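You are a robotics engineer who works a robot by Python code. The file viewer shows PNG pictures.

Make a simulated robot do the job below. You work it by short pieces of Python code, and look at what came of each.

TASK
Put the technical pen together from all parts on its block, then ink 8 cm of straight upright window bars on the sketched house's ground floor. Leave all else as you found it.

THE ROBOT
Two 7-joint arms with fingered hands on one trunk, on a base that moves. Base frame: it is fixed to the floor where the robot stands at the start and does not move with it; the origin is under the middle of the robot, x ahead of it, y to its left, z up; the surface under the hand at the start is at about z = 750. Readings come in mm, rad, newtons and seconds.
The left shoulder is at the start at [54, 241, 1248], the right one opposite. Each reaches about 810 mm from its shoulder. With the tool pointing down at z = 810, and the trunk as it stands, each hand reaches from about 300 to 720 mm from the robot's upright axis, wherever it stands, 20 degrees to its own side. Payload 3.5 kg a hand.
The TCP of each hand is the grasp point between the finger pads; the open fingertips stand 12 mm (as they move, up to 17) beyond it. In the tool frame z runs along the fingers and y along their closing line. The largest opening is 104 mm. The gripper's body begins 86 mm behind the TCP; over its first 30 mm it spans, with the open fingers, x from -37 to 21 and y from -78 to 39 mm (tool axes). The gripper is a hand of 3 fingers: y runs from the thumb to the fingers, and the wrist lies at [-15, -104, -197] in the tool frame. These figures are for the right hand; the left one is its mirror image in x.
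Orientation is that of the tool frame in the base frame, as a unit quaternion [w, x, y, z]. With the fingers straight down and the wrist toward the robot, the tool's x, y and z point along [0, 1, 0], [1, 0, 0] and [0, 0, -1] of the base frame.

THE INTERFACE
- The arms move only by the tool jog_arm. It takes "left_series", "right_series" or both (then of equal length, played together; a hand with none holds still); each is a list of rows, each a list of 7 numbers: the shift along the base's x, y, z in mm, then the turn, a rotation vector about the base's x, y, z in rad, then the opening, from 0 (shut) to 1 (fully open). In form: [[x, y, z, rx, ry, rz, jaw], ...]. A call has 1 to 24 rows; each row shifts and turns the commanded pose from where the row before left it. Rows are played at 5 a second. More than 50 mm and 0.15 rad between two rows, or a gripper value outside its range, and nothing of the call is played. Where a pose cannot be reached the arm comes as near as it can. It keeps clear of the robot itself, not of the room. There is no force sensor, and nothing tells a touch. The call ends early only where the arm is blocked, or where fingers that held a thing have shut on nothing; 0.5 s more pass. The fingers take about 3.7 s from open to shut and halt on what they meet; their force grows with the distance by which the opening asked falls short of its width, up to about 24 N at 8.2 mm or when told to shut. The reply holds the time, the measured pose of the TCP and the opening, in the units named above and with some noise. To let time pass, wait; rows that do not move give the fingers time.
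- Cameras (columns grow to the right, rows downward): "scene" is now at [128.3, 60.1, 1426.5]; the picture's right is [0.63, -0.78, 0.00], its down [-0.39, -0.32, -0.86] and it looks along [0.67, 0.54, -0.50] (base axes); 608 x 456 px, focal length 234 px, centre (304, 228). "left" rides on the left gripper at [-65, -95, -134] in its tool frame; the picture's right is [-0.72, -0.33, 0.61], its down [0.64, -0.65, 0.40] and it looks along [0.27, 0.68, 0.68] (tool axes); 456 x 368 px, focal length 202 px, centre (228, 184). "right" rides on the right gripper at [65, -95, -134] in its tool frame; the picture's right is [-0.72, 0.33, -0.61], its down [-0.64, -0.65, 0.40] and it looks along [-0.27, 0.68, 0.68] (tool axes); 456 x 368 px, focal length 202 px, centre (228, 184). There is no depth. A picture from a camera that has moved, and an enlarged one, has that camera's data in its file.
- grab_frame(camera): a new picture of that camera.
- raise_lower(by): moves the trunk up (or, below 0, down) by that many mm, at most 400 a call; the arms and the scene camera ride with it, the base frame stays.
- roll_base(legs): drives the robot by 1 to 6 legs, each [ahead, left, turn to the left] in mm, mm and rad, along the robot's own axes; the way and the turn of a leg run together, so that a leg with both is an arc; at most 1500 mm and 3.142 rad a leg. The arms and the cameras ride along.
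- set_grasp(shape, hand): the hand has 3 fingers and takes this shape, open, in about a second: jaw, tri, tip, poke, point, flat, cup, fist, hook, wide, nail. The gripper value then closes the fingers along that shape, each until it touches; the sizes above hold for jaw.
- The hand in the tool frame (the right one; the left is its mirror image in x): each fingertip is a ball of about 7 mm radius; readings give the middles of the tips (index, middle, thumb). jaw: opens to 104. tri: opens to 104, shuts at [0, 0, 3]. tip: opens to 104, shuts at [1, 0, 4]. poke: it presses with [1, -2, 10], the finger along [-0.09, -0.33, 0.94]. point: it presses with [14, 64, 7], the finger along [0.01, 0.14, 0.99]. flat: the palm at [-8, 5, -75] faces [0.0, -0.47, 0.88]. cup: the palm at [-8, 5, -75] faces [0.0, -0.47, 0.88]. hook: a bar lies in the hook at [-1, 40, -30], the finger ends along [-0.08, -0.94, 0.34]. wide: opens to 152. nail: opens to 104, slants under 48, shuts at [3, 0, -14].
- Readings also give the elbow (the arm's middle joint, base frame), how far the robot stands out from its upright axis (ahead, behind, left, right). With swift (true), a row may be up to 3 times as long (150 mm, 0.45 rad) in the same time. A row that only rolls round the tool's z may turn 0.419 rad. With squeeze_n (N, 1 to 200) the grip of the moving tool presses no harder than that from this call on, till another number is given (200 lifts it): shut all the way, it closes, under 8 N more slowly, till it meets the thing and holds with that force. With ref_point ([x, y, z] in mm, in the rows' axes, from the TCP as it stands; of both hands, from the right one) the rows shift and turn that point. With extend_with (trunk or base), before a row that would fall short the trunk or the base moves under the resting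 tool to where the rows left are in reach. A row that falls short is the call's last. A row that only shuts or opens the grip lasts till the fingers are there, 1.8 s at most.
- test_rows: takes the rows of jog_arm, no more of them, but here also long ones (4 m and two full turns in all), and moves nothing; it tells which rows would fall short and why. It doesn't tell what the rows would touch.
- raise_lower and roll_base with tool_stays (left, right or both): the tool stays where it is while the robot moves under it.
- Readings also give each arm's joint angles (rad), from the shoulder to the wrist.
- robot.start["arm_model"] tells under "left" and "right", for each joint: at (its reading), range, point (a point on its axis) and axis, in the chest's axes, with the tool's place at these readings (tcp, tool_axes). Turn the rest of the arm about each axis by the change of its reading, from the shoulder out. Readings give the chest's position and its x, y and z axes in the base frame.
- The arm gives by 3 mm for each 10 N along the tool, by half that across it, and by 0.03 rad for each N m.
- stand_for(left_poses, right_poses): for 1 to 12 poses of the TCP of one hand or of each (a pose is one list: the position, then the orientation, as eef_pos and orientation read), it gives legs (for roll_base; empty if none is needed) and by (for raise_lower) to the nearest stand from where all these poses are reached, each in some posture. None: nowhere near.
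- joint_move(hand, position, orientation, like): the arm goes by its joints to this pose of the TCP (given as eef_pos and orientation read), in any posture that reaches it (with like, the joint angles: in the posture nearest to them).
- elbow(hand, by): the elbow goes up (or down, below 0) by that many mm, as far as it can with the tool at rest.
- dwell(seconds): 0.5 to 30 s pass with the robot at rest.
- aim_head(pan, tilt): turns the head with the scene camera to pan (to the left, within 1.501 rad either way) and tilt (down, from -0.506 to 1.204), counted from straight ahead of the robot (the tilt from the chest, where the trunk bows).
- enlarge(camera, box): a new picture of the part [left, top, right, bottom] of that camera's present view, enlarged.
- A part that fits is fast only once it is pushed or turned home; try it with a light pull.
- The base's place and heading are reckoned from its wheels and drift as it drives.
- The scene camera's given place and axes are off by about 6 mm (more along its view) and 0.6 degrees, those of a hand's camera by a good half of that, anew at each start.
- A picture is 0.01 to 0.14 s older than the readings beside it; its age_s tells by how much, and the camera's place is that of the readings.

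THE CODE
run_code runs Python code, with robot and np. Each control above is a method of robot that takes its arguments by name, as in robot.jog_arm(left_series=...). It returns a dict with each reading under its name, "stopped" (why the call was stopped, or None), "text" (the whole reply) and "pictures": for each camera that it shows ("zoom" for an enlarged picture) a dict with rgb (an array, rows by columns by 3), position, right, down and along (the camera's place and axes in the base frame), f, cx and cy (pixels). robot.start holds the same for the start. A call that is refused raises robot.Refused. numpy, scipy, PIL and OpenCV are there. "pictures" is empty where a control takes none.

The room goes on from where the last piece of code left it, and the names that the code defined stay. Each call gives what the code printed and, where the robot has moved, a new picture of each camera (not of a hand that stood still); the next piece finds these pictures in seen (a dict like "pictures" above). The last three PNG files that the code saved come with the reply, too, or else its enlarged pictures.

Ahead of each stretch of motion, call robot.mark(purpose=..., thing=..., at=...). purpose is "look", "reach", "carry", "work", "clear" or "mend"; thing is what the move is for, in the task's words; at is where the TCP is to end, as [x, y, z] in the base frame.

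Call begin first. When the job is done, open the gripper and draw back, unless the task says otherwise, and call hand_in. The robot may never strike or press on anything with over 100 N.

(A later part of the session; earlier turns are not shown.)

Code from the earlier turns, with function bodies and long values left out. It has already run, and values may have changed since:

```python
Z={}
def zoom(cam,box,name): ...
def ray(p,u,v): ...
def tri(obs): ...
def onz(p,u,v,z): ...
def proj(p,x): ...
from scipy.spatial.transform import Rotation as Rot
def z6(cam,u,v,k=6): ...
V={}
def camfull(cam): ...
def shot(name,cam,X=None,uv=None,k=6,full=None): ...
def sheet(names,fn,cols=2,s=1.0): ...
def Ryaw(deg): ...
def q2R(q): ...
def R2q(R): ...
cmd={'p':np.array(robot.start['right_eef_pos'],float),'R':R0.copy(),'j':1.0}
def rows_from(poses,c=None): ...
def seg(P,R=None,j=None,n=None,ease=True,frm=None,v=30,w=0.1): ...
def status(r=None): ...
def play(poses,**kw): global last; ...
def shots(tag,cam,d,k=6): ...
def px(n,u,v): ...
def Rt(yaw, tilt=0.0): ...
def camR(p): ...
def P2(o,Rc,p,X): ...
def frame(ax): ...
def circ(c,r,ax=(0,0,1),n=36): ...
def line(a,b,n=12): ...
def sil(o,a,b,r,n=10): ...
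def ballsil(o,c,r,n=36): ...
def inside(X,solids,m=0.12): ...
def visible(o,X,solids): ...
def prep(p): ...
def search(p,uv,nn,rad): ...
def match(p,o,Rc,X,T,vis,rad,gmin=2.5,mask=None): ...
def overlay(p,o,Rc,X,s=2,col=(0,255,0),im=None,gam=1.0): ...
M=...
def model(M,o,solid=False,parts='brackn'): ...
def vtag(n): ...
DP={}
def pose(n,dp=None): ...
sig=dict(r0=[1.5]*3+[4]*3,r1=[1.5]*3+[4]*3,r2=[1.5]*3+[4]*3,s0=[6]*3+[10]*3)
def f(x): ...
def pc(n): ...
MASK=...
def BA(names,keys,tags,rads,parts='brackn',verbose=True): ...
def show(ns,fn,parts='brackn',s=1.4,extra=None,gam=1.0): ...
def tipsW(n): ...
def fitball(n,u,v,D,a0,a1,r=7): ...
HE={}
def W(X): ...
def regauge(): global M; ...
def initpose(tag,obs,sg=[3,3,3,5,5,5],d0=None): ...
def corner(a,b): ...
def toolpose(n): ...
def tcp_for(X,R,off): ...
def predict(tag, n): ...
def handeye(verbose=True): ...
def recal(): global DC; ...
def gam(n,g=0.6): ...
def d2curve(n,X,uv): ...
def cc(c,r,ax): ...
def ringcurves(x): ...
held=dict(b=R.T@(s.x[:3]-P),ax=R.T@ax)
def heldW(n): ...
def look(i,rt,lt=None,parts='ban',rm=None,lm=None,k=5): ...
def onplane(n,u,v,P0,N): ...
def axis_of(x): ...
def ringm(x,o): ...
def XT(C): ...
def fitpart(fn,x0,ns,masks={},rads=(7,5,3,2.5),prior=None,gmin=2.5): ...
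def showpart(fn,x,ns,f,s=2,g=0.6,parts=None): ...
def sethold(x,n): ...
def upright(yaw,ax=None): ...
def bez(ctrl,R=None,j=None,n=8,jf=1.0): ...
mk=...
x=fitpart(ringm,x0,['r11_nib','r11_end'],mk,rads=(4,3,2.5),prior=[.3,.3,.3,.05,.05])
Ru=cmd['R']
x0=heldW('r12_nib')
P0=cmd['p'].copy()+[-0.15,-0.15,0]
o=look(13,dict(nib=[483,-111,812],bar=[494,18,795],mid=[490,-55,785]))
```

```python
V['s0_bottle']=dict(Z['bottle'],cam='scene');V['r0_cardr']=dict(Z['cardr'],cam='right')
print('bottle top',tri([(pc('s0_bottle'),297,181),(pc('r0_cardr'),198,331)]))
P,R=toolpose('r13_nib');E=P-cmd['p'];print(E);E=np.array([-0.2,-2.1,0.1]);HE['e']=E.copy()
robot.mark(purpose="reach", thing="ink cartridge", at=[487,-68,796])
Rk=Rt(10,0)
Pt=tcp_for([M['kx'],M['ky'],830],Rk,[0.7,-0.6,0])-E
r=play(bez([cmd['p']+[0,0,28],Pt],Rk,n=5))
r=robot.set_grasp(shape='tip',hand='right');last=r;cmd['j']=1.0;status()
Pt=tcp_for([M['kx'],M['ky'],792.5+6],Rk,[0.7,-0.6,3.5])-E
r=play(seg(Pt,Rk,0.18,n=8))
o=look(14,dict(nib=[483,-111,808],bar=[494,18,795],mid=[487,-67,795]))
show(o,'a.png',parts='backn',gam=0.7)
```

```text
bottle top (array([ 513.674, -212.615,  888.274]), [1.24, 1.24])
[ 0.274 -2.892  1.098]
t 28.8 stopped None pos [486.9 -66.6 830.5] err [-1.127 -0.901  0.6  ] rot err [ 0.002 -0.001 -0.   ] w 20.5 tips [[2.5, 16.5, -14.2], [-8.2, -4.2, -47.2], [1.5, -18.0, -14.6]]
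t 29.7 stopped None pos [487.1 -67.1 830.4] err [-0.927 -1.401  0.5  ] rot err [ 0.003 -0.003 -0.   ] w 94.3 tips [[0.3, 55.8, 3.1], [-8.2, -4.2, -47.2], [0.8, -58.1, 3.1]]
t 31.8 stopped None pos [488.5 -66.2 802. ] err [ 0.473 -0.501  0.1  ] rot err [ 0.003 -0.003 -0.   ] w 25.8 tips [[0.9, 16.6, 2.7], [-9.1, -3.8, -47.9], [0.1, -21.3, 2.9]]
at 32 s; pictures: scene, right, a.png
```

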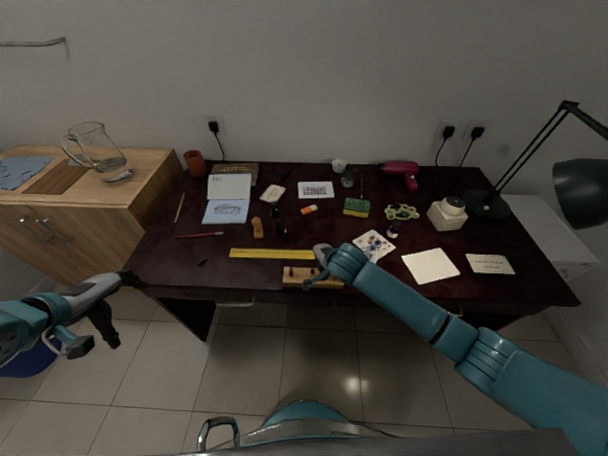

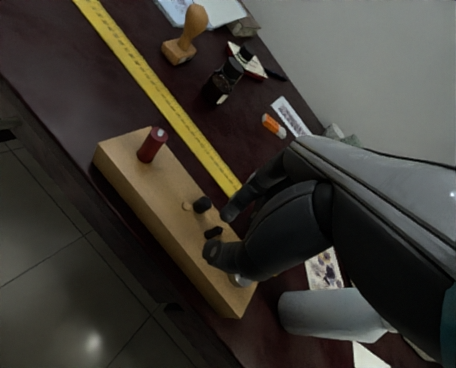

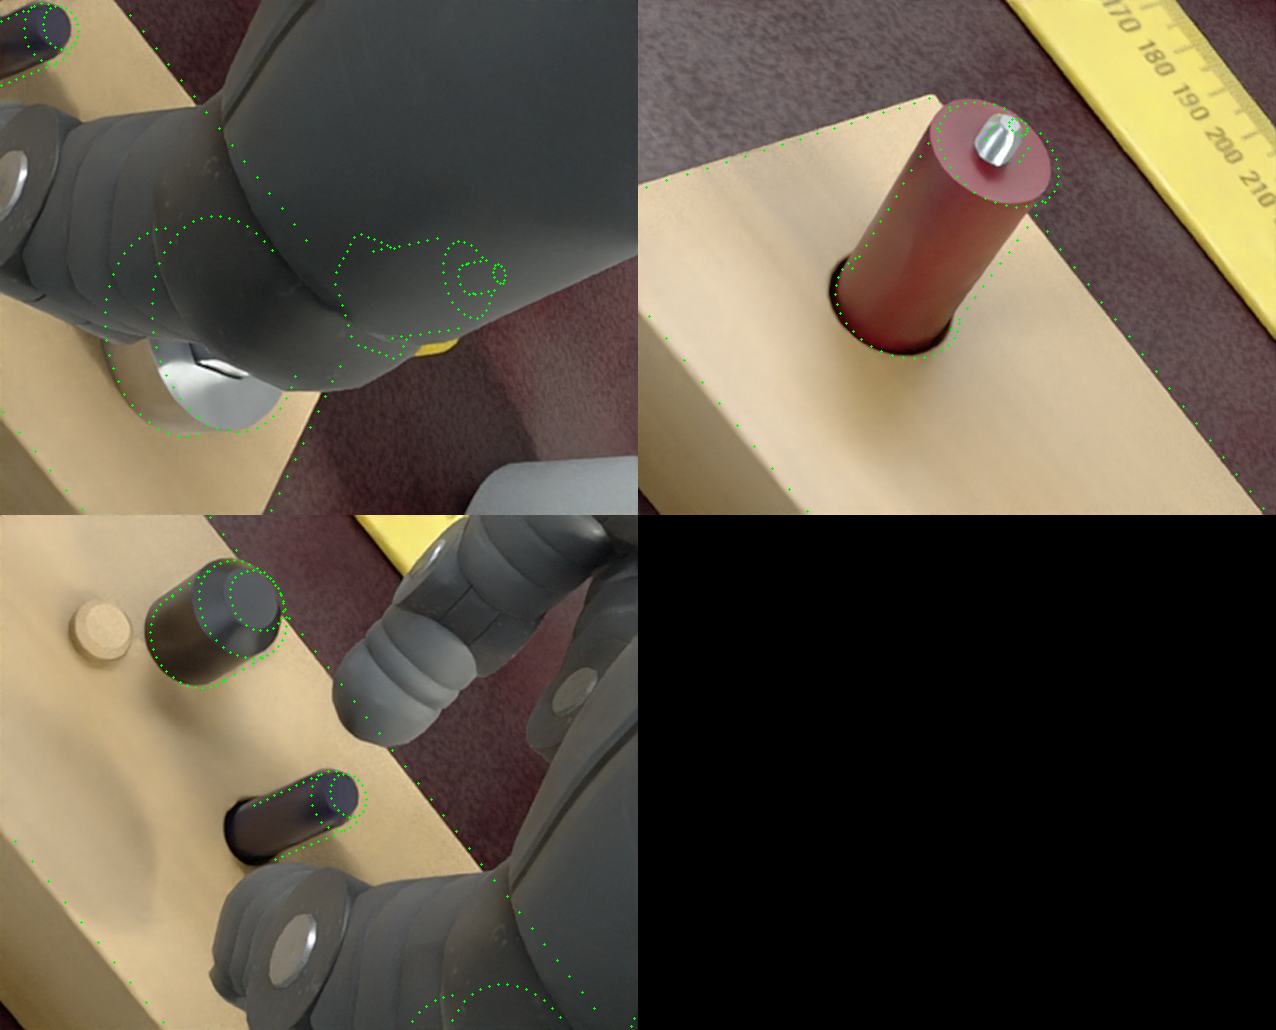

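```python
MASK['r14_nib']=[[(0,70),(150,70),(200,0),(456,0),(456,190),(300,260),(240,285),(190,275),(140,245),(70,245),(0,215)]]
MASK['r14_mid']=[[(145,368),(150,270),(185,247),(345,252),(270,170),(232,140),(240,95),(320,0),(456,0),(456,368)]]
BA(o,[],['r14'],[10,7,5,3],parts='backs')
P,R=toolpose('r14_nib');print('E',P-cmd['p'],'cart in tool',R.T@(np.array([M['kx'],M['ky'],792.5])-P))
tp=V['r14_nib']['rd']['tips']
d0=fitball('r14_mid',388/1.4,(692-515)/1.4,np.linalg.norm(tp[0]-HE['t']),60,215);d2=fitball('r14_mid',280/1.4,(935-515)/1.4,np.linalg.norm(tp[2]-HE['t']),190,280,r=7.6)
cs=[HE['t']+HE['R']@d*np.linalg.norm(t-HE['t']) for d,t in ((d0,tp[0]),(d2,tp[2]))];print(cs)
```

```text
10 382 0.34635374904657346
7 376 0.2809815179818503
5 376 0.25759293675204104
3 370 0.25276686428595474
E [ 0.612 -2.064  0.259] cart in tool [ 0.756 -1.439  9.658]
r14_mid [[276.047 126.253]] r 6.84 n 37 0.24
r14_mid [[201.575 295.646]] r 6.91 n 22 0.25
[array([ 0.249, 15.033,  3.633]), array([  0.907, -19.986,   2.609])]
at 32 s; pictures: none, as the robot has not moved
```

```python
P0=cmd['p'].copy();P1=P0+Rk@np.array([0,-0.4,6.3])
r=play([((P0+2*P1)/3,Rk,0.15),(P1,Rk,0.12),(P1,Rk,0.0),(P1,Rk,0.0)],squeeze_n=10)
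o=look(15,dict(nib=[478,-115,780],bar=[494,18,795],mid=[487,-67,792]))
BA(o,[],['r15'],[10,7,5,3],parts='bac',verbose=False)
P,R=toolpose('r15_nib');print('E',P-cmd['p'],'cart in tool',R.T@(np.array([M['kx'],M['ky'],792.5])-P))
show([o[0],o[2]],'a.png',parts='backs',gam=0.6,s=2)
```

```text
t 34.2 stopped None pos [488.  -66.9 796.2] err [ 0.367 -1.132  0.6  ] rot err [ 0.003 -0.003 -0.   ] w 3.7 tips [[1.5, 8.7, 3.5], [-9.0, -4.6, -53.8], [-0.6, -7.6, 3.3]]
E [ 0.064 -1.946  0.985] cart in tool [ 0.572 -0.502  4.087]
at 34 s; pictures: scene, right, a.png
```

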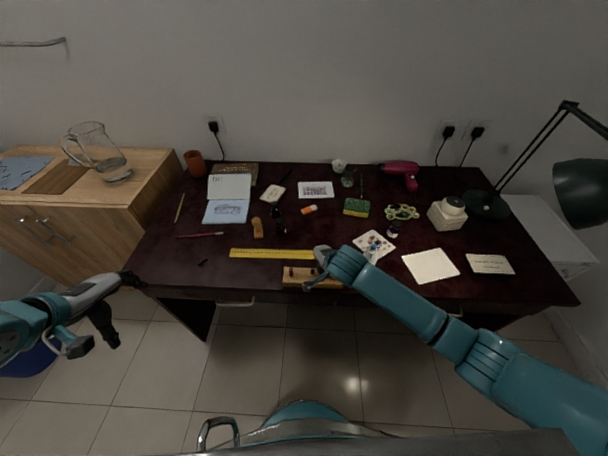

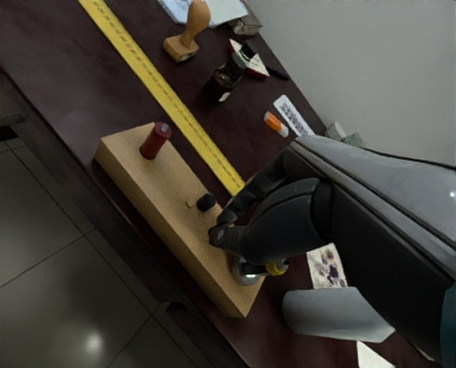

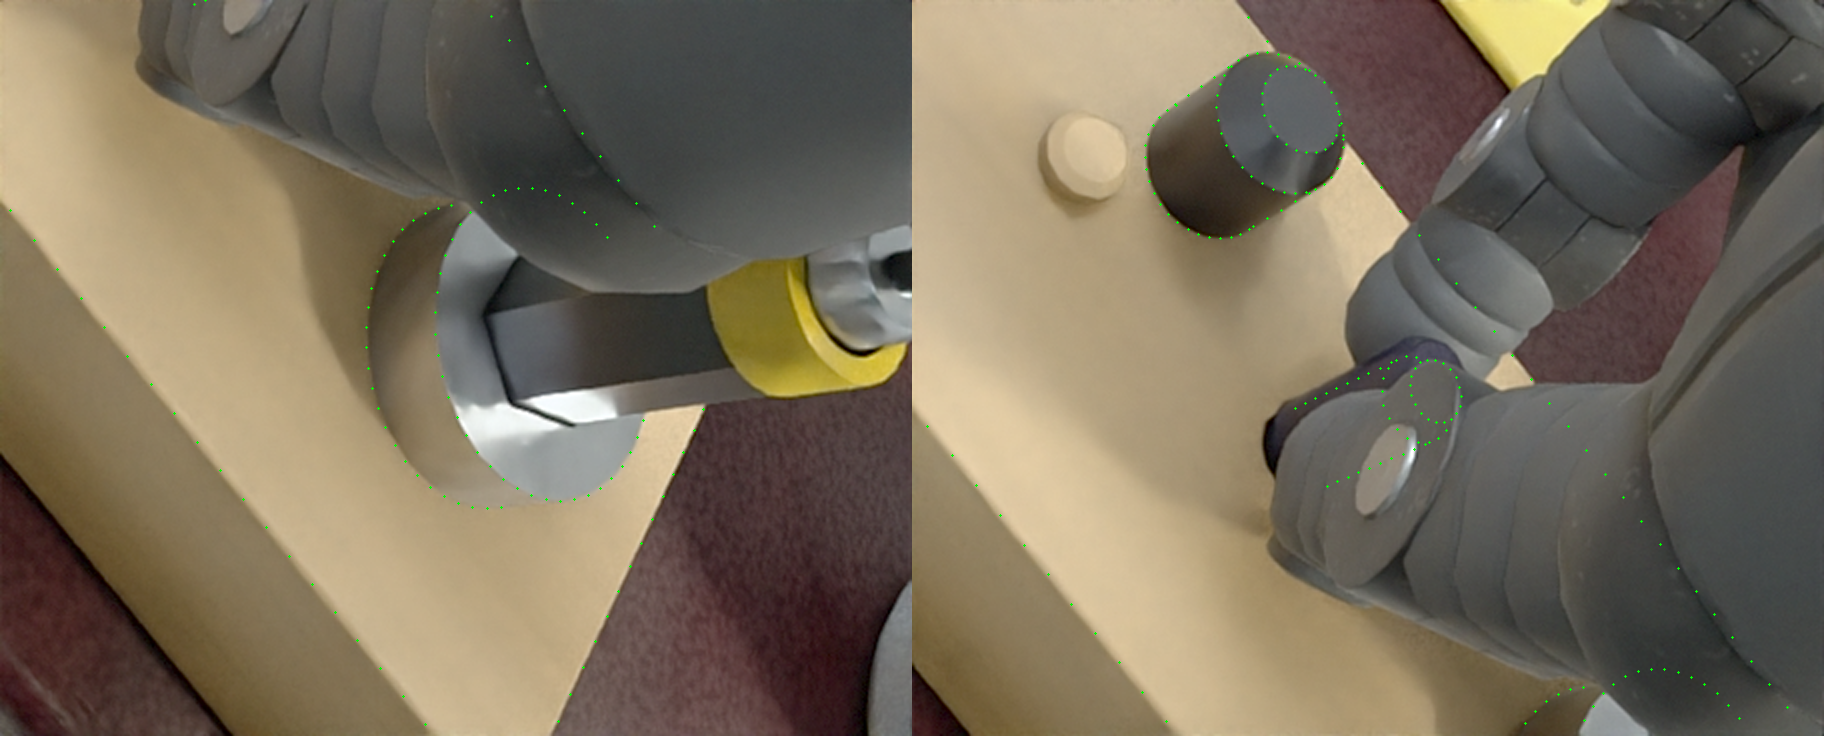

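```python
robot.mark(purpose="carry", thing="ink cartridge onto the nib section", at=[483,-111,860])
P0=cmd['p'].copy()+Rk@np.array([-0.3,-1.2,0])
r=play([(P0+[0,0,dz],Rk,0.0) for dz in (3,9,17,26,34)])
o=look(16,dict(nib=[480,-113,800],bar=[494,18,795],mid=[487,-67,805]))
BA(o,[],['r16'],[10,7,5,3],parts='bac',verbose=False)
show([o[0],o[2]],'a.png',parts='bacs',gam=0.6,s=2)
```

```text
t 35.6 stopped None pos [485.3 -67.6 829.2] err [-1.203 -1.328 -0.4  ] rot err [ 0.003 -0.003 -0.   ] w 3.8 tips [[1.5, 8.7, 3.5], [-9.3, -1.2, -59.3], [-0.6, -7.6, 3.3]]
at 36 s; pictures: scene, right, a.png
```

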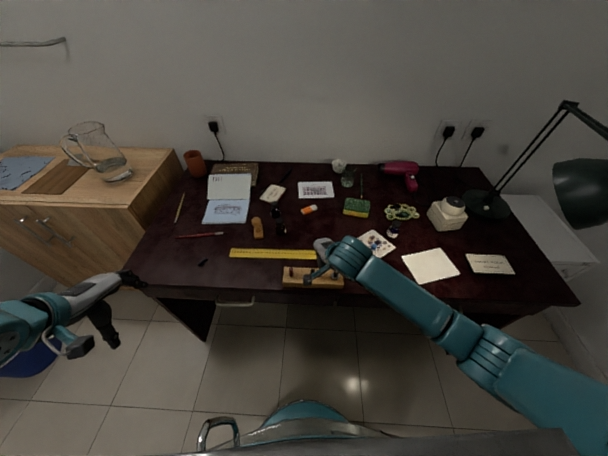

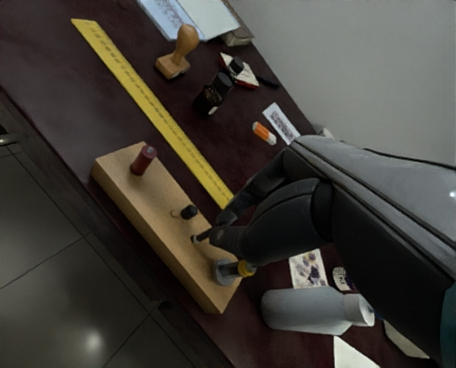

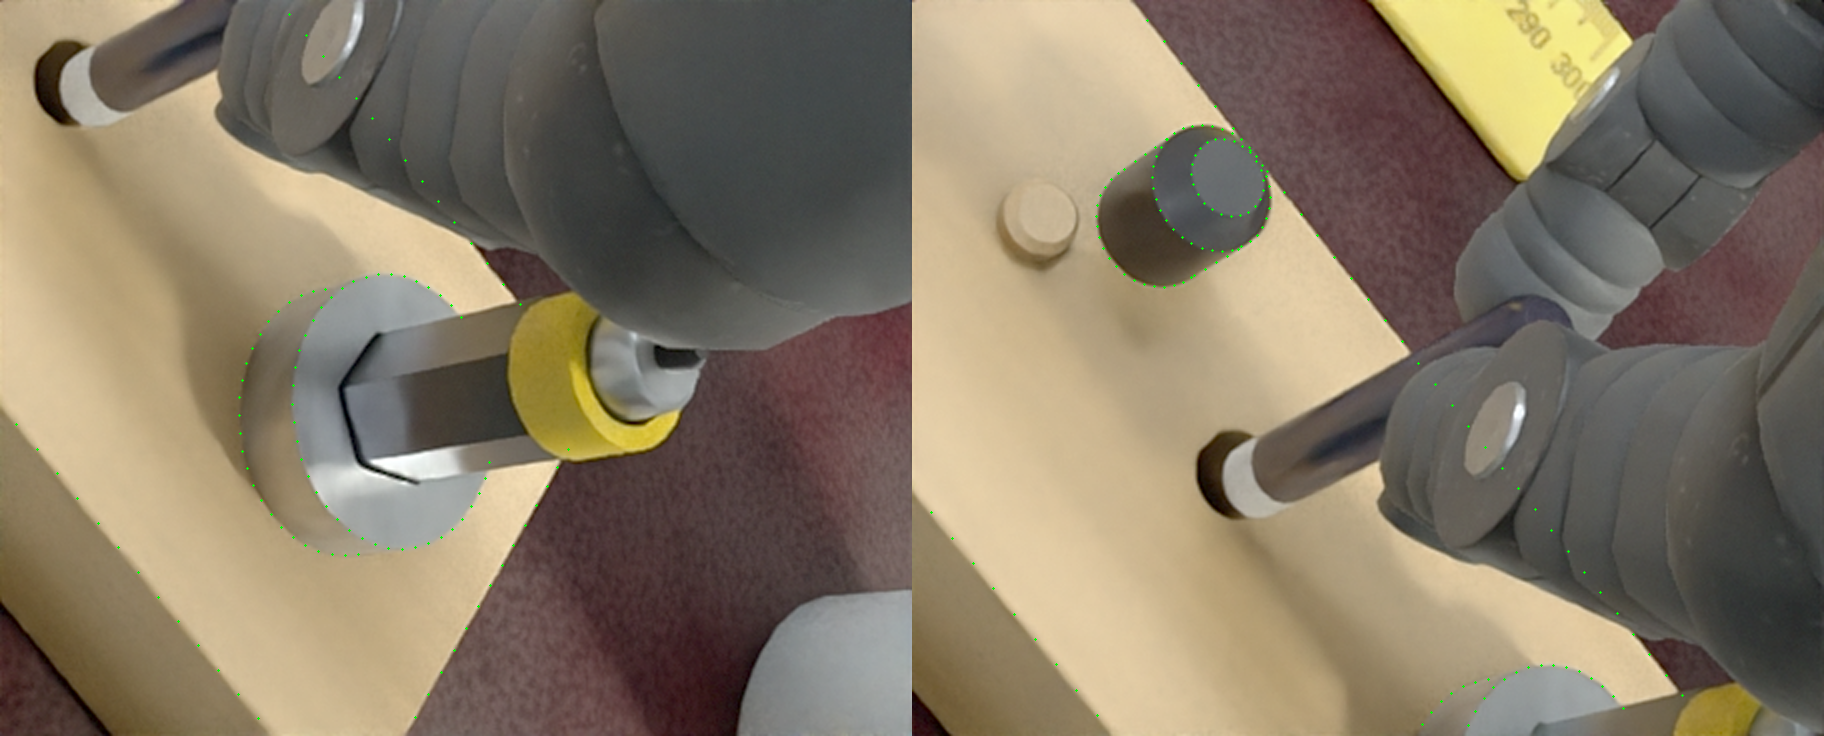

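```python
def cartm(x,o):
    a=axis_of(x);b=x[:3];L,c,rc=x[5],x[6],x[7];r=M['kr']
    return [circ(b,rc,a,40),circ(b+c*a,r,a,40),circ(b+(L-2.5)*a,r,a,30),circ(b+L*a,M['kt'],a,24)]+sil(o,b+c*a,b+(L-2.5)*a,r,30)+sil(o,b,b+c*a,rc,3),[(b,b+c*a,rc,rc),(b+c*a,b+(L-2.5)*a,r,r),(b+(L-2.5)*a,b+L*a,r,M['kt'])]
def thumbmask(n,ref,poly):
    # carry a mask drawn on one enlargement over to another of the same camera
    a,b=V[ref],V[n];return [((u-a['cx'])/a['f']*b['f']+b['cx'],(v-a['cy'])/a['f']*b['f']+b['cy']) for u,v in poly]
TP=[(228,255),(231,215),(248,183),(275,170),(292,170),(308,158),(325,158),(345,170),(420,170),(456,100),(700,100),(700,330),(400,330),(270,295)]
mk={n:[thumbmask(n,'r16_mid',TP)] for n in ('r16_mid','r16_nib')}
MASK.update(mk);BA(o,[],['r16'],[5,3],parts='bacs',verbose=False)
P,R=toolpose('r16_nib');print('E',P-cmd['p'])
b0=onz(pc('r16_mid'),(1258-912)/2,478/2,786.5);print(b0)
x=fitpart(cartm,np.r_[b0,0,0,46,5,3.58],['r16_mid','r16_nib'],mk,prior=[3,3,3,.1,.1,4,2,.3]);sethold(x,'r16_nib')
so=shots('s16','scene',dict(mid=[487,-67,790],bar=[490,0,790]),k=9);DP['s16']=DP['s0'].copy()
showpart(cartm,x,['r16_mid','s16_mid'],'a.png',parts='bacn',s=1.6)
```

```text
E [-1.423 -1.775  0.975]
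[485.033 -67.667 786.5  ]
fit [487.238 -68.817 782.21    0.006   0.027  46.407   5.491   3.705] sd [0.415 0.198 0.694 0.02  0.008 1.161 0.195 0.029] n 179 med 0.23
held {'b': array([-1.424,  1.83 , 48.364]), 'ax': array([ 0.032,  0.014, -0.999])} E [-1.423 -1.775  0.975]
at 36 s; pictures: a.png
```

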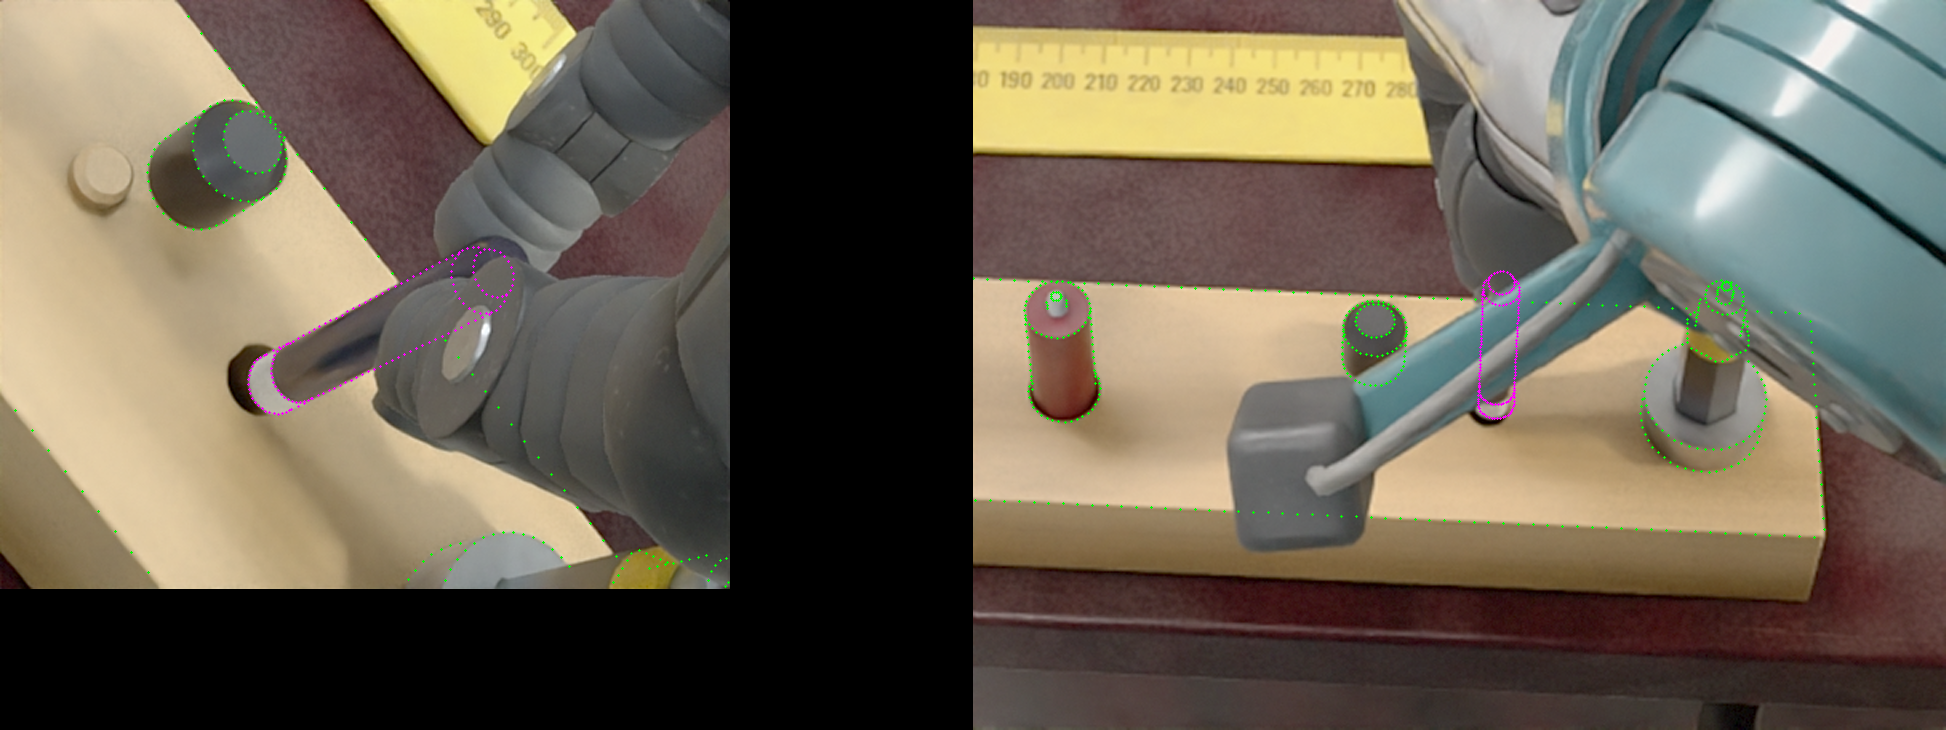

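```python
held.update(b=np.array([-0.9,0.8,47.5]),ax=np.array([0.028,0,-1.])/np.hypot(0.028,1))
E=np.array([-0.3,-2.0,0.6]);HE['e']=E.copy()
Ru=upright(80);Pt=tcp_for([M['nx'],M['ny'],M['nz']+5],Ru,held['b'])-E
poses=bez([cmd['p']+[0,0,50],cmd['p']+[0,-8,70],Pt+[0,4,12],Pt],Ru,n=14)
print(robot.test_rows(right_series=rows_from(poses))['text'])
for P_,R_,_ in poses: print((P_+E+R_@held['b']).round(1),end=' ')
r=play(poses)
o=look(17,dict(nib=[483,-111,832],end=[482,-111,790],bar=[494,18,795],mid=[490,-55,785]))
so=shots('s17','scene',dict(nib=[483,-111,828],mid=[487,-30,790]),k=9);DP['s17']=DP['s0'].copy()
show(o,'a.png',parts='bacn',gam=0.7);show(so[:1],'b.png',parts='bacn',gam=0.7,s=2)
```

```text
every row is in reach
right fingertips at the last pose, as now bent (base frame): [[484.0, -102.0, 880.0], [494.0, -115.0, 942.0], [482.0, -119.0, 881.0]]
[487.1 -69.1 791. ] [487.1 -69.4 800.8] [487.1 -70.3 811.1] [486.9 -72.1 820.9] [486.7 -74.8 829.5] [486.3 -78.7 836.4] [485.8 -83.6 841.3] [485.2 -89.2 844.1] [484.6 -94.9 845.1] [ 484.  -100.3  844.5] [ 483.5 -104.7  842.9] [ 483.1 -108.   840.8] [ 482.9 -110.   838.5] [ 482.8 -111.   836.6] t 38.7 stopped None pos [ 483.9 -110.   882.5] err [ 0.494 -0.162 -0.976] rot err [ 0.004 -0.    -0.004] w 2.7 tips [[1.5, 8.7, 3.5], [-9.3, -1.2, -59.3], [1.3, -7.5, 3.2]]
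at 39 s; pictures: scene, right, a.png, b.png
```

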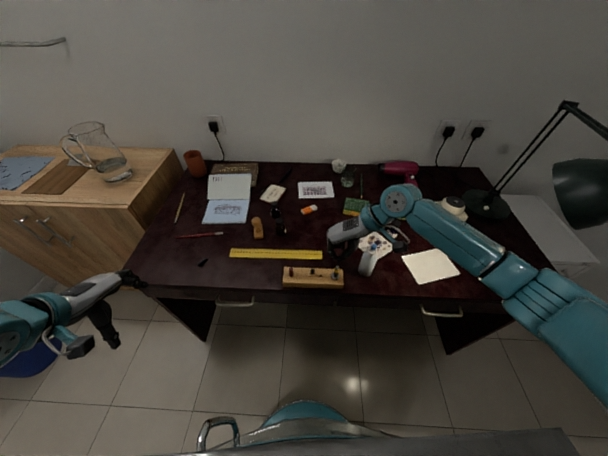

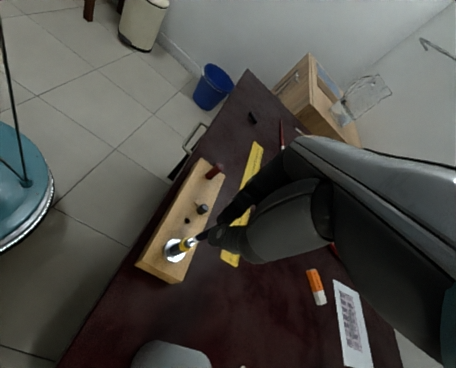

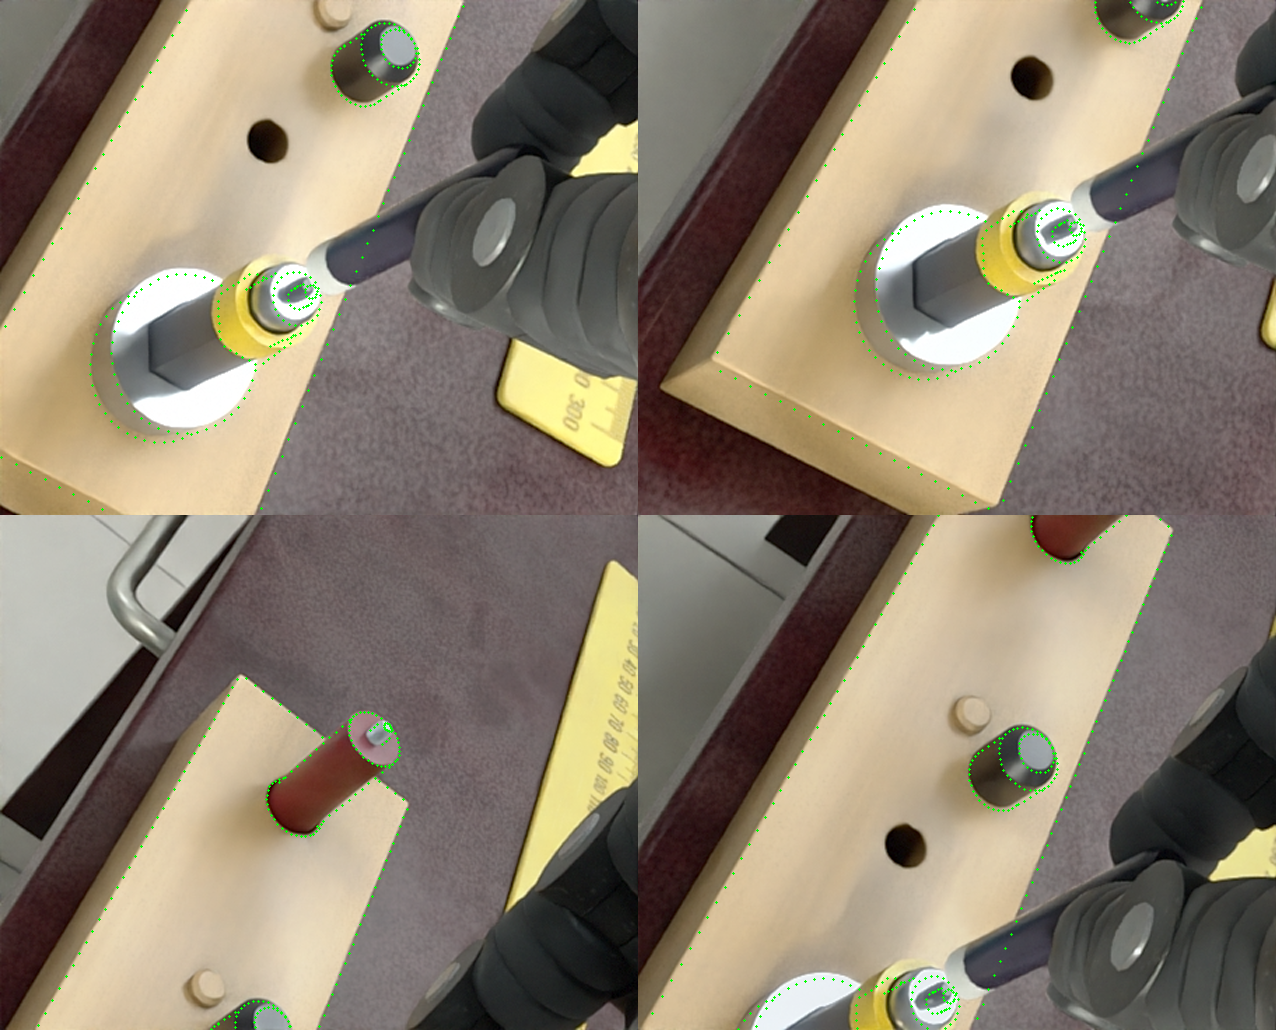

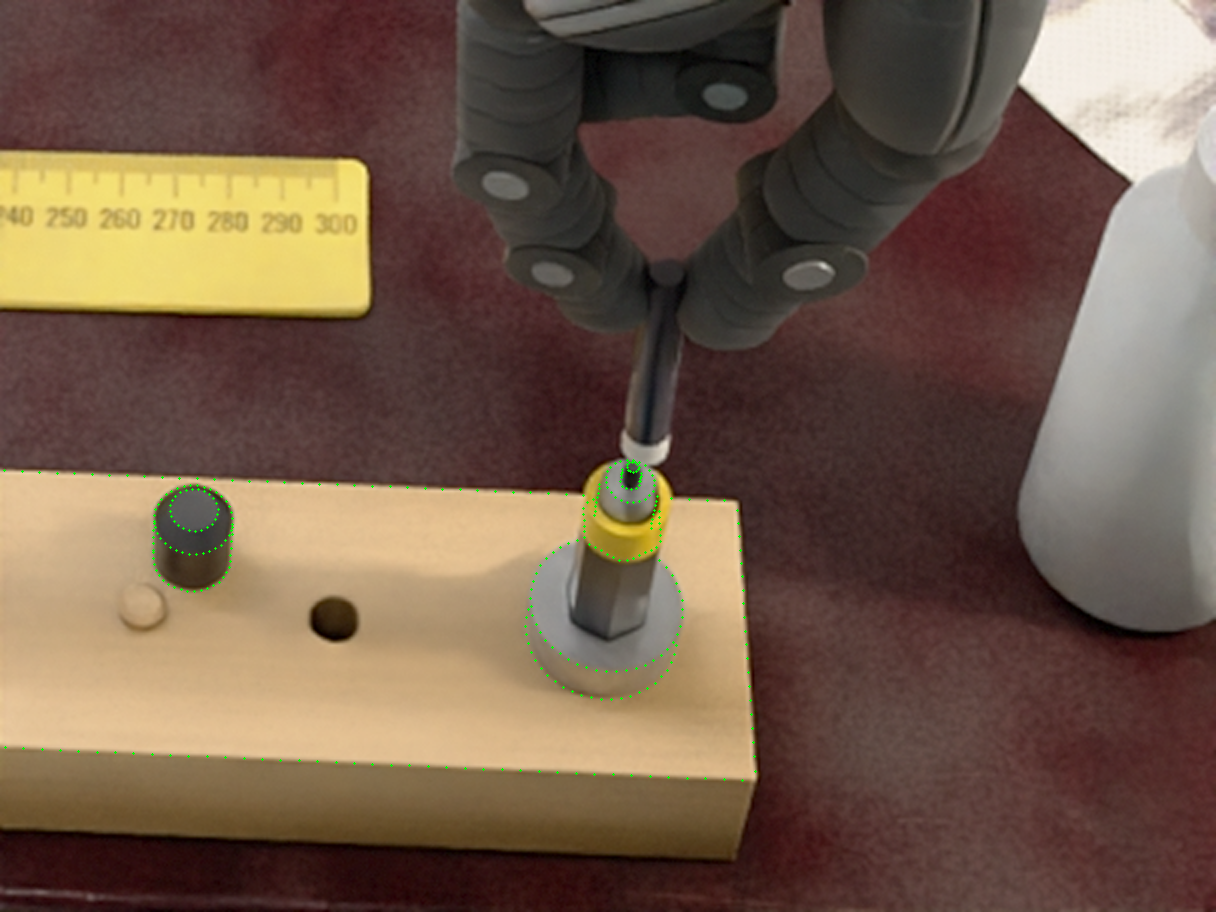

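```python
_model0=model
M.update(gx=M['nx'],gy=M['ny'])
def model(M,o,solid=False,parts='brackn'):
    X,T,S=_model0(M,o,True,parts);m=M;C=[]
    A=lambda z:(m['nx'],m['ny'],z);G=lambda z:(m['gx'],m['gy'],z)
    if 'N' in parts or 'G' in parts:
        z1=m['hz']+8.07
        C+=[circ(G(z1),6.73),circ(G(m['hz']),6.73)]+sil(o,G(m['hz']),G(z1),6.73,5)
        S=S+[(G(m['hz']),G(z1),6.73,6.73)]
    if 'N' in parts:
        C+=[circ(A(m['pz']),m['pt'],n=24),circ(A(m['nz']),m['nt'],n=12),circ(A(m['pz']),m['nr'],n=12)]+sil(o,A(z1),A(m['pc']),m['pr'],3)+sil(o,A(m['pz']),A(m['nz']-0.6),m['nr'],5)
        S=S+[(A(m['pc']),A(m['pz']),m['pr'],m['pt']),(A(m['pz']),A(m['nz']-0.4),m['nr'],m['nr'])]
    if C:
        X2,T2=XT(C);X=np.vstack([X,X2]);T=np.vstack([T,T2])
    return (X,T,S) if solid else (X,T)
FP=[(150,225),(275,155),(270,125),(330,35),(380,-20),(700,-20),(700,330),(400,330),(228,255),(170,262)]
for n in o: MASK[n]=[thumbmask(n,'r16_mid',FP)]
sig['s17']=[8,8,8,10,10,10]
BA(o+so,['nx','ny','gx','gy'],['r17','s17'],[7,5,3,2.5],parts='bacsN');print([round(M[k],2) for k in ('nx','ny','gx','gy')],DP['s17'])
zz=shots('r17z','right',dict(k=[483,-111,852]),k=8)+shots('s17z','scene',dict(k=[483,-111,855]),k=16)
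mk={n:[thumbmask(n,'r16_mid',TP)] for n in ('r17_nib','r17z_k')}
x0=np.r_[heldW('r17_nib'),50,5,3.65];print(x0)
x=fitpart(cartm,x0,['r17_nib','r17z_k','s17_nib','s17z_k'],mk,rads=(10,7,5,3,3),prior=[3,3,3,.1,.1,4,2,.3],gmin=1.0);sethold(x,'r17_nib')
print('offset',x[:3]-[M['nx'],M['ny'],M['nz']])
showpart(cartm,x,zz,'a.png',parts='bsN',s=1.6)
```

```text
7 2022 0.3442599127292246
5 2034 0.28164583837910406
3 2010 0.26212826163995473
2.5 2003 0.2554252950446683
[np.float64(482.69), np.float64(-111.04), np.float64(482.61), np.float64(-111.14)] [-0.182 -0.507  6.292  4.838  1.056  6.073]
[ 483.368 -110.343  836.009    0.002   -0.005   50.       5.       3.65 ]
fit [ 480.862 -111.597  840.736    0.05     0.022   44.178    5.074    3.558] sd [0.022 0.015 0.062 0.001 0.001 0.08  0.06  0.02 ] n 496 med 0.74
held {'b': array([ 1.493, -0.853, 42.837]), 'ax': array([-0.014,  0.035, -0.999])} E [ 0.34  -1.603  0.034]
offset [-1.828 -0.557  9.166]
at 39 s; pictures: a.png
```

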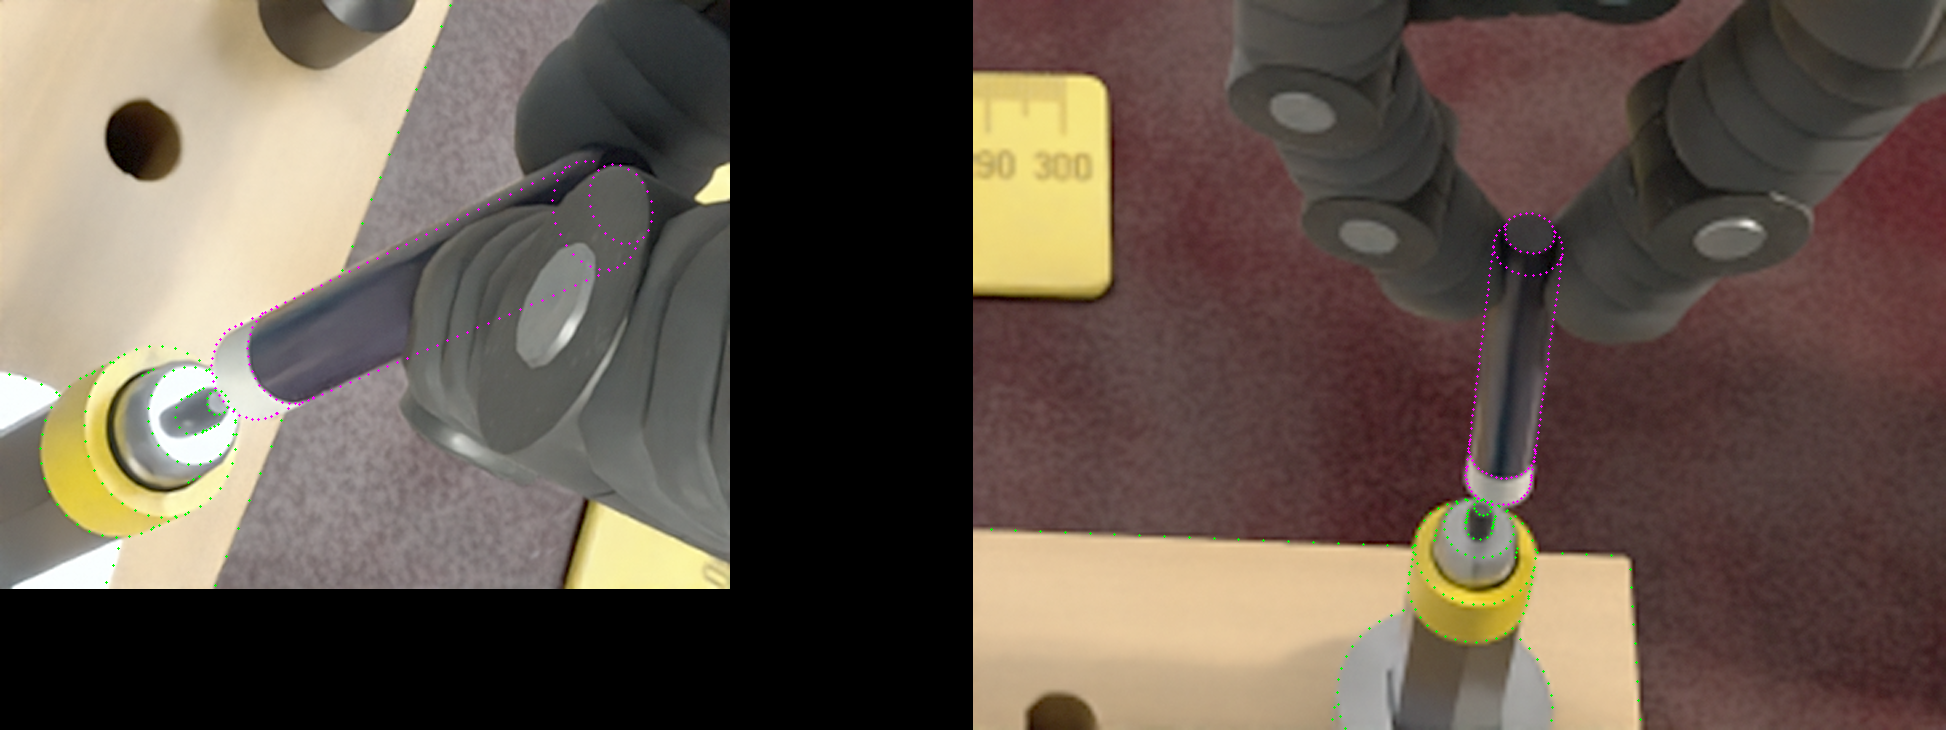

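```python
def cartm(x,o):
    a=axis_of(x);b=x[:3];L,c,r=x[5],x[6],x[7]
    return [circ(b,r,a,40),circ(b+c*a,r,a,40),circ(b+L*a,M['kt'],a,24)]+sil(o,b,b+(L-2.5)*a,r,34),[(b,b+(L-2.5)*a,r,r),(b+(L-2.5)*a,b+L*a,r,M['kt'])]
x0=np.r_[480.9,-111.7,840.7,0.03,0.032,45.3,5.0,3.55]
x=fitpart(cartm,x0,['r17_nib','r17z_k','s17_nib','s17z_k'],mk,rads=(6,4,3,3),prior=[3,3,3,.1,.1,4,2,.3],gmin=0.8);sethold(x,'r17_nib')
print('offset',x[:3]-[M['nx'],M['ny'],M['nz']])
showpart(cartm,x,zz,'a.png',parts='bsN',s=1.6)
```

```text
fit [ 480.995 -111.636  840.432    0.028    0.029   45.952    5.144    3.451] sd [0.019 0.015 0.052 0.001 0.001 0.083 0.047 0.008] n 475 med 0.52
held {'b': array([ 1.345, -0.87 , 43.137]), 'ax': array([ 0.008,  0.038, -0.999])} E [ 0.34  -1.603  0.034]
offset [-1.695 -0.596  8.862]
at 39 s; pictures: a.png
```

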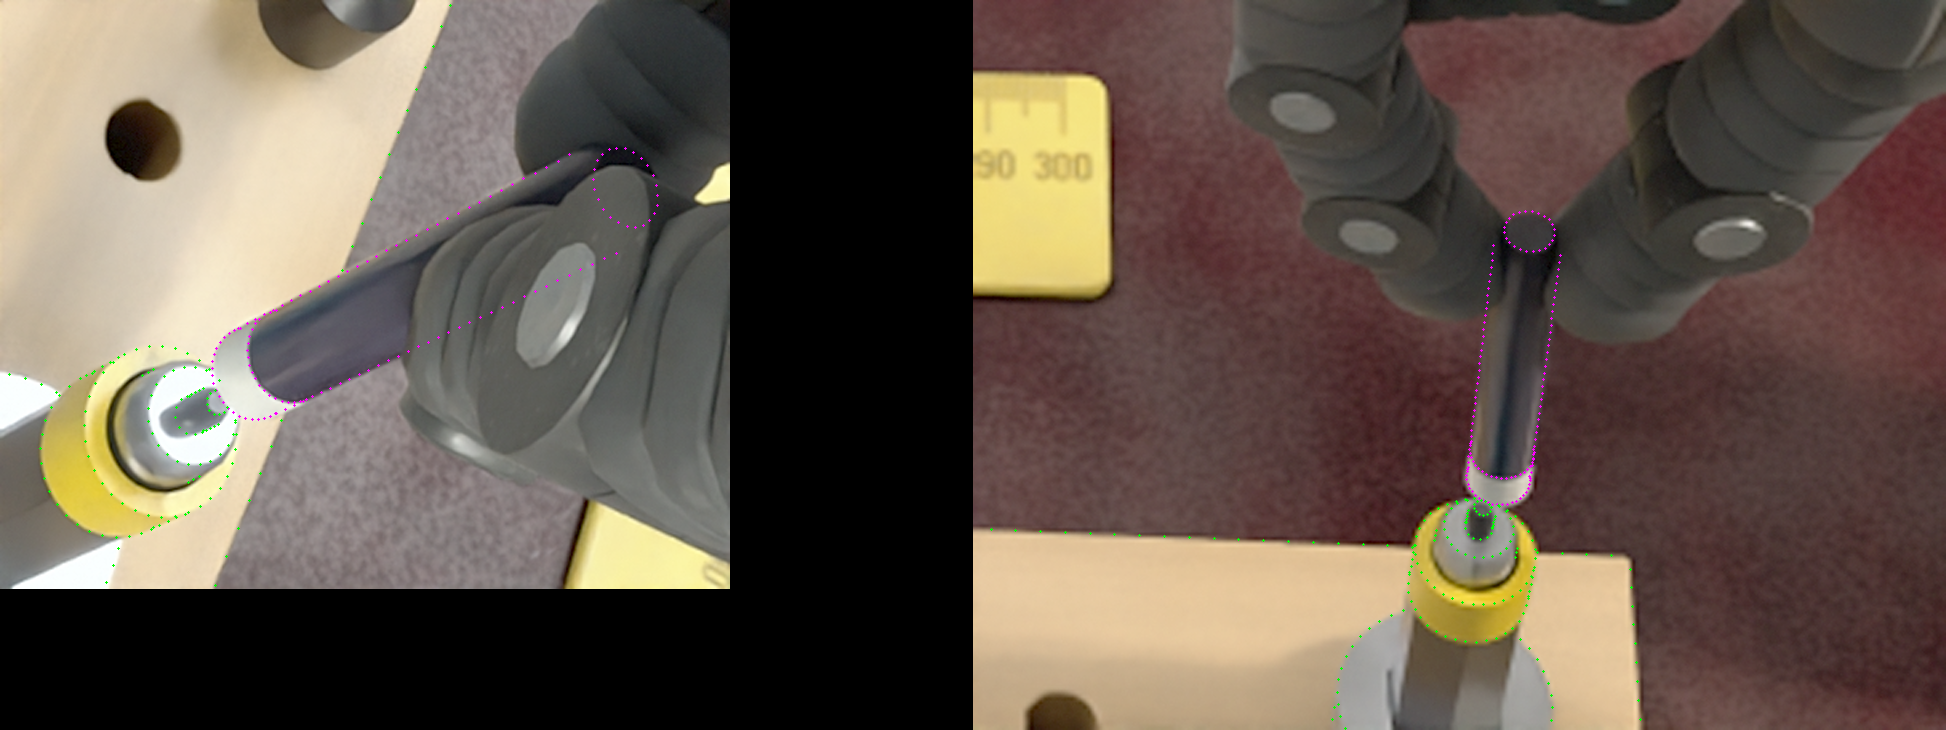

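```python
def goto_held(n,target,tax=(0,0,1.)):
    # commanded pose that puts the held part's lower end at target, its axis along tax
    P,R=toolpose(n);a=R@held['ax'];tax=np.array(tax)/np.linalg.norm(tax);v=np.cross(a,tax);Q=Rot.from_rotvec(v/(np.linalg.norm(v)+1e-12)*np.arcsin(np.linalg.norm(v))).as_matrix()
    return cmd['p']+(np.array(target)-Q@R@held['b']-P),Q@cmd['R']
Pt,Ru=goto_held('r17_nib',[M['nx'],M['ny'],M['nz']+1.3])
r=play(seg(Pt,Ru,n=3))
def stereo(i,zc,parts='bacs',sprev='s17',kz=8,fp=FP,zk=None):
    o=look(i,dict(nib=[483,-111,zc],end=[482,-111,790],bar=[494,10,790]))
    so=shots('s%d'%i,'scene',dict(nib=[483,-100,zc-8],mid=[487,-20,790]),k=9);DP['s%d'%i]=DP[sprev].copy();sig['s%d'%i]=[8,8,8,10,10,10]
    for n in o: MASK[n]=[thumbmask(n,'r16_mid',fp)]
    BA(o+so,[],['r%d'%i,'s%d'%i],[9,6,4,2.5],parts=parts,verbose=False)
    zk=zk or zc+17
    zz=shots('r%dz'%i,'right',dict(k=[483,-111,zk]),k=kz)+shots('s%dz'%i,'scene',dict(k=[483,-111,zk]),k=2*kz)
    return [o[0],zz[0],so[0],zz[1]]
ns=stereo(18,828,parts='bacsG')
mk={n:[thumbmask(n,'r16_mid',TP)] for n in ns[:2]}
x=fitpart(cartm,np.r_[heldW(ns[0]),46,5.1,3.48],ns,mk,rads=(6,4,3,3),prior=[3,3,3,.1,.1,.3,.2,.1],gmin=0.8);sethold(x,ns[0])
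print('offset',x[:3]-[M['nx'],M['ny'],M['nz']])
showpart(cartm,x,ns[1::2],'a.png',parts='bsN',s=1.6)
```

```text
t 39.6 stopped None pos [ 485.1 -110.7  876. ] err [ 1.205 -0.19   0.038] rot err [-0.006  0.008 -0.002] w 2.7 tips [[1.5, 8.7, 3.5], [-9.3, -1.2, -59.3], [1.3, -7.5, 3.2]]
fit [ 482.1   -111.08   833.124    0.006    0.008   46.005    5.073    3.456] sd [0.019 0.015 0.042 0.001 0.001 0.063 0.039 0.008] n 471 med 0.52
held {'b': array([ 1.344, -0.848, 43.062]), 'ax': array([ 0.008,  0.039, -0.999])} E [-0.028 -1.325  0.211]
offset [-0.59  -0.04   1.555]
at 40 s; pictures: scene, right, a.png
```

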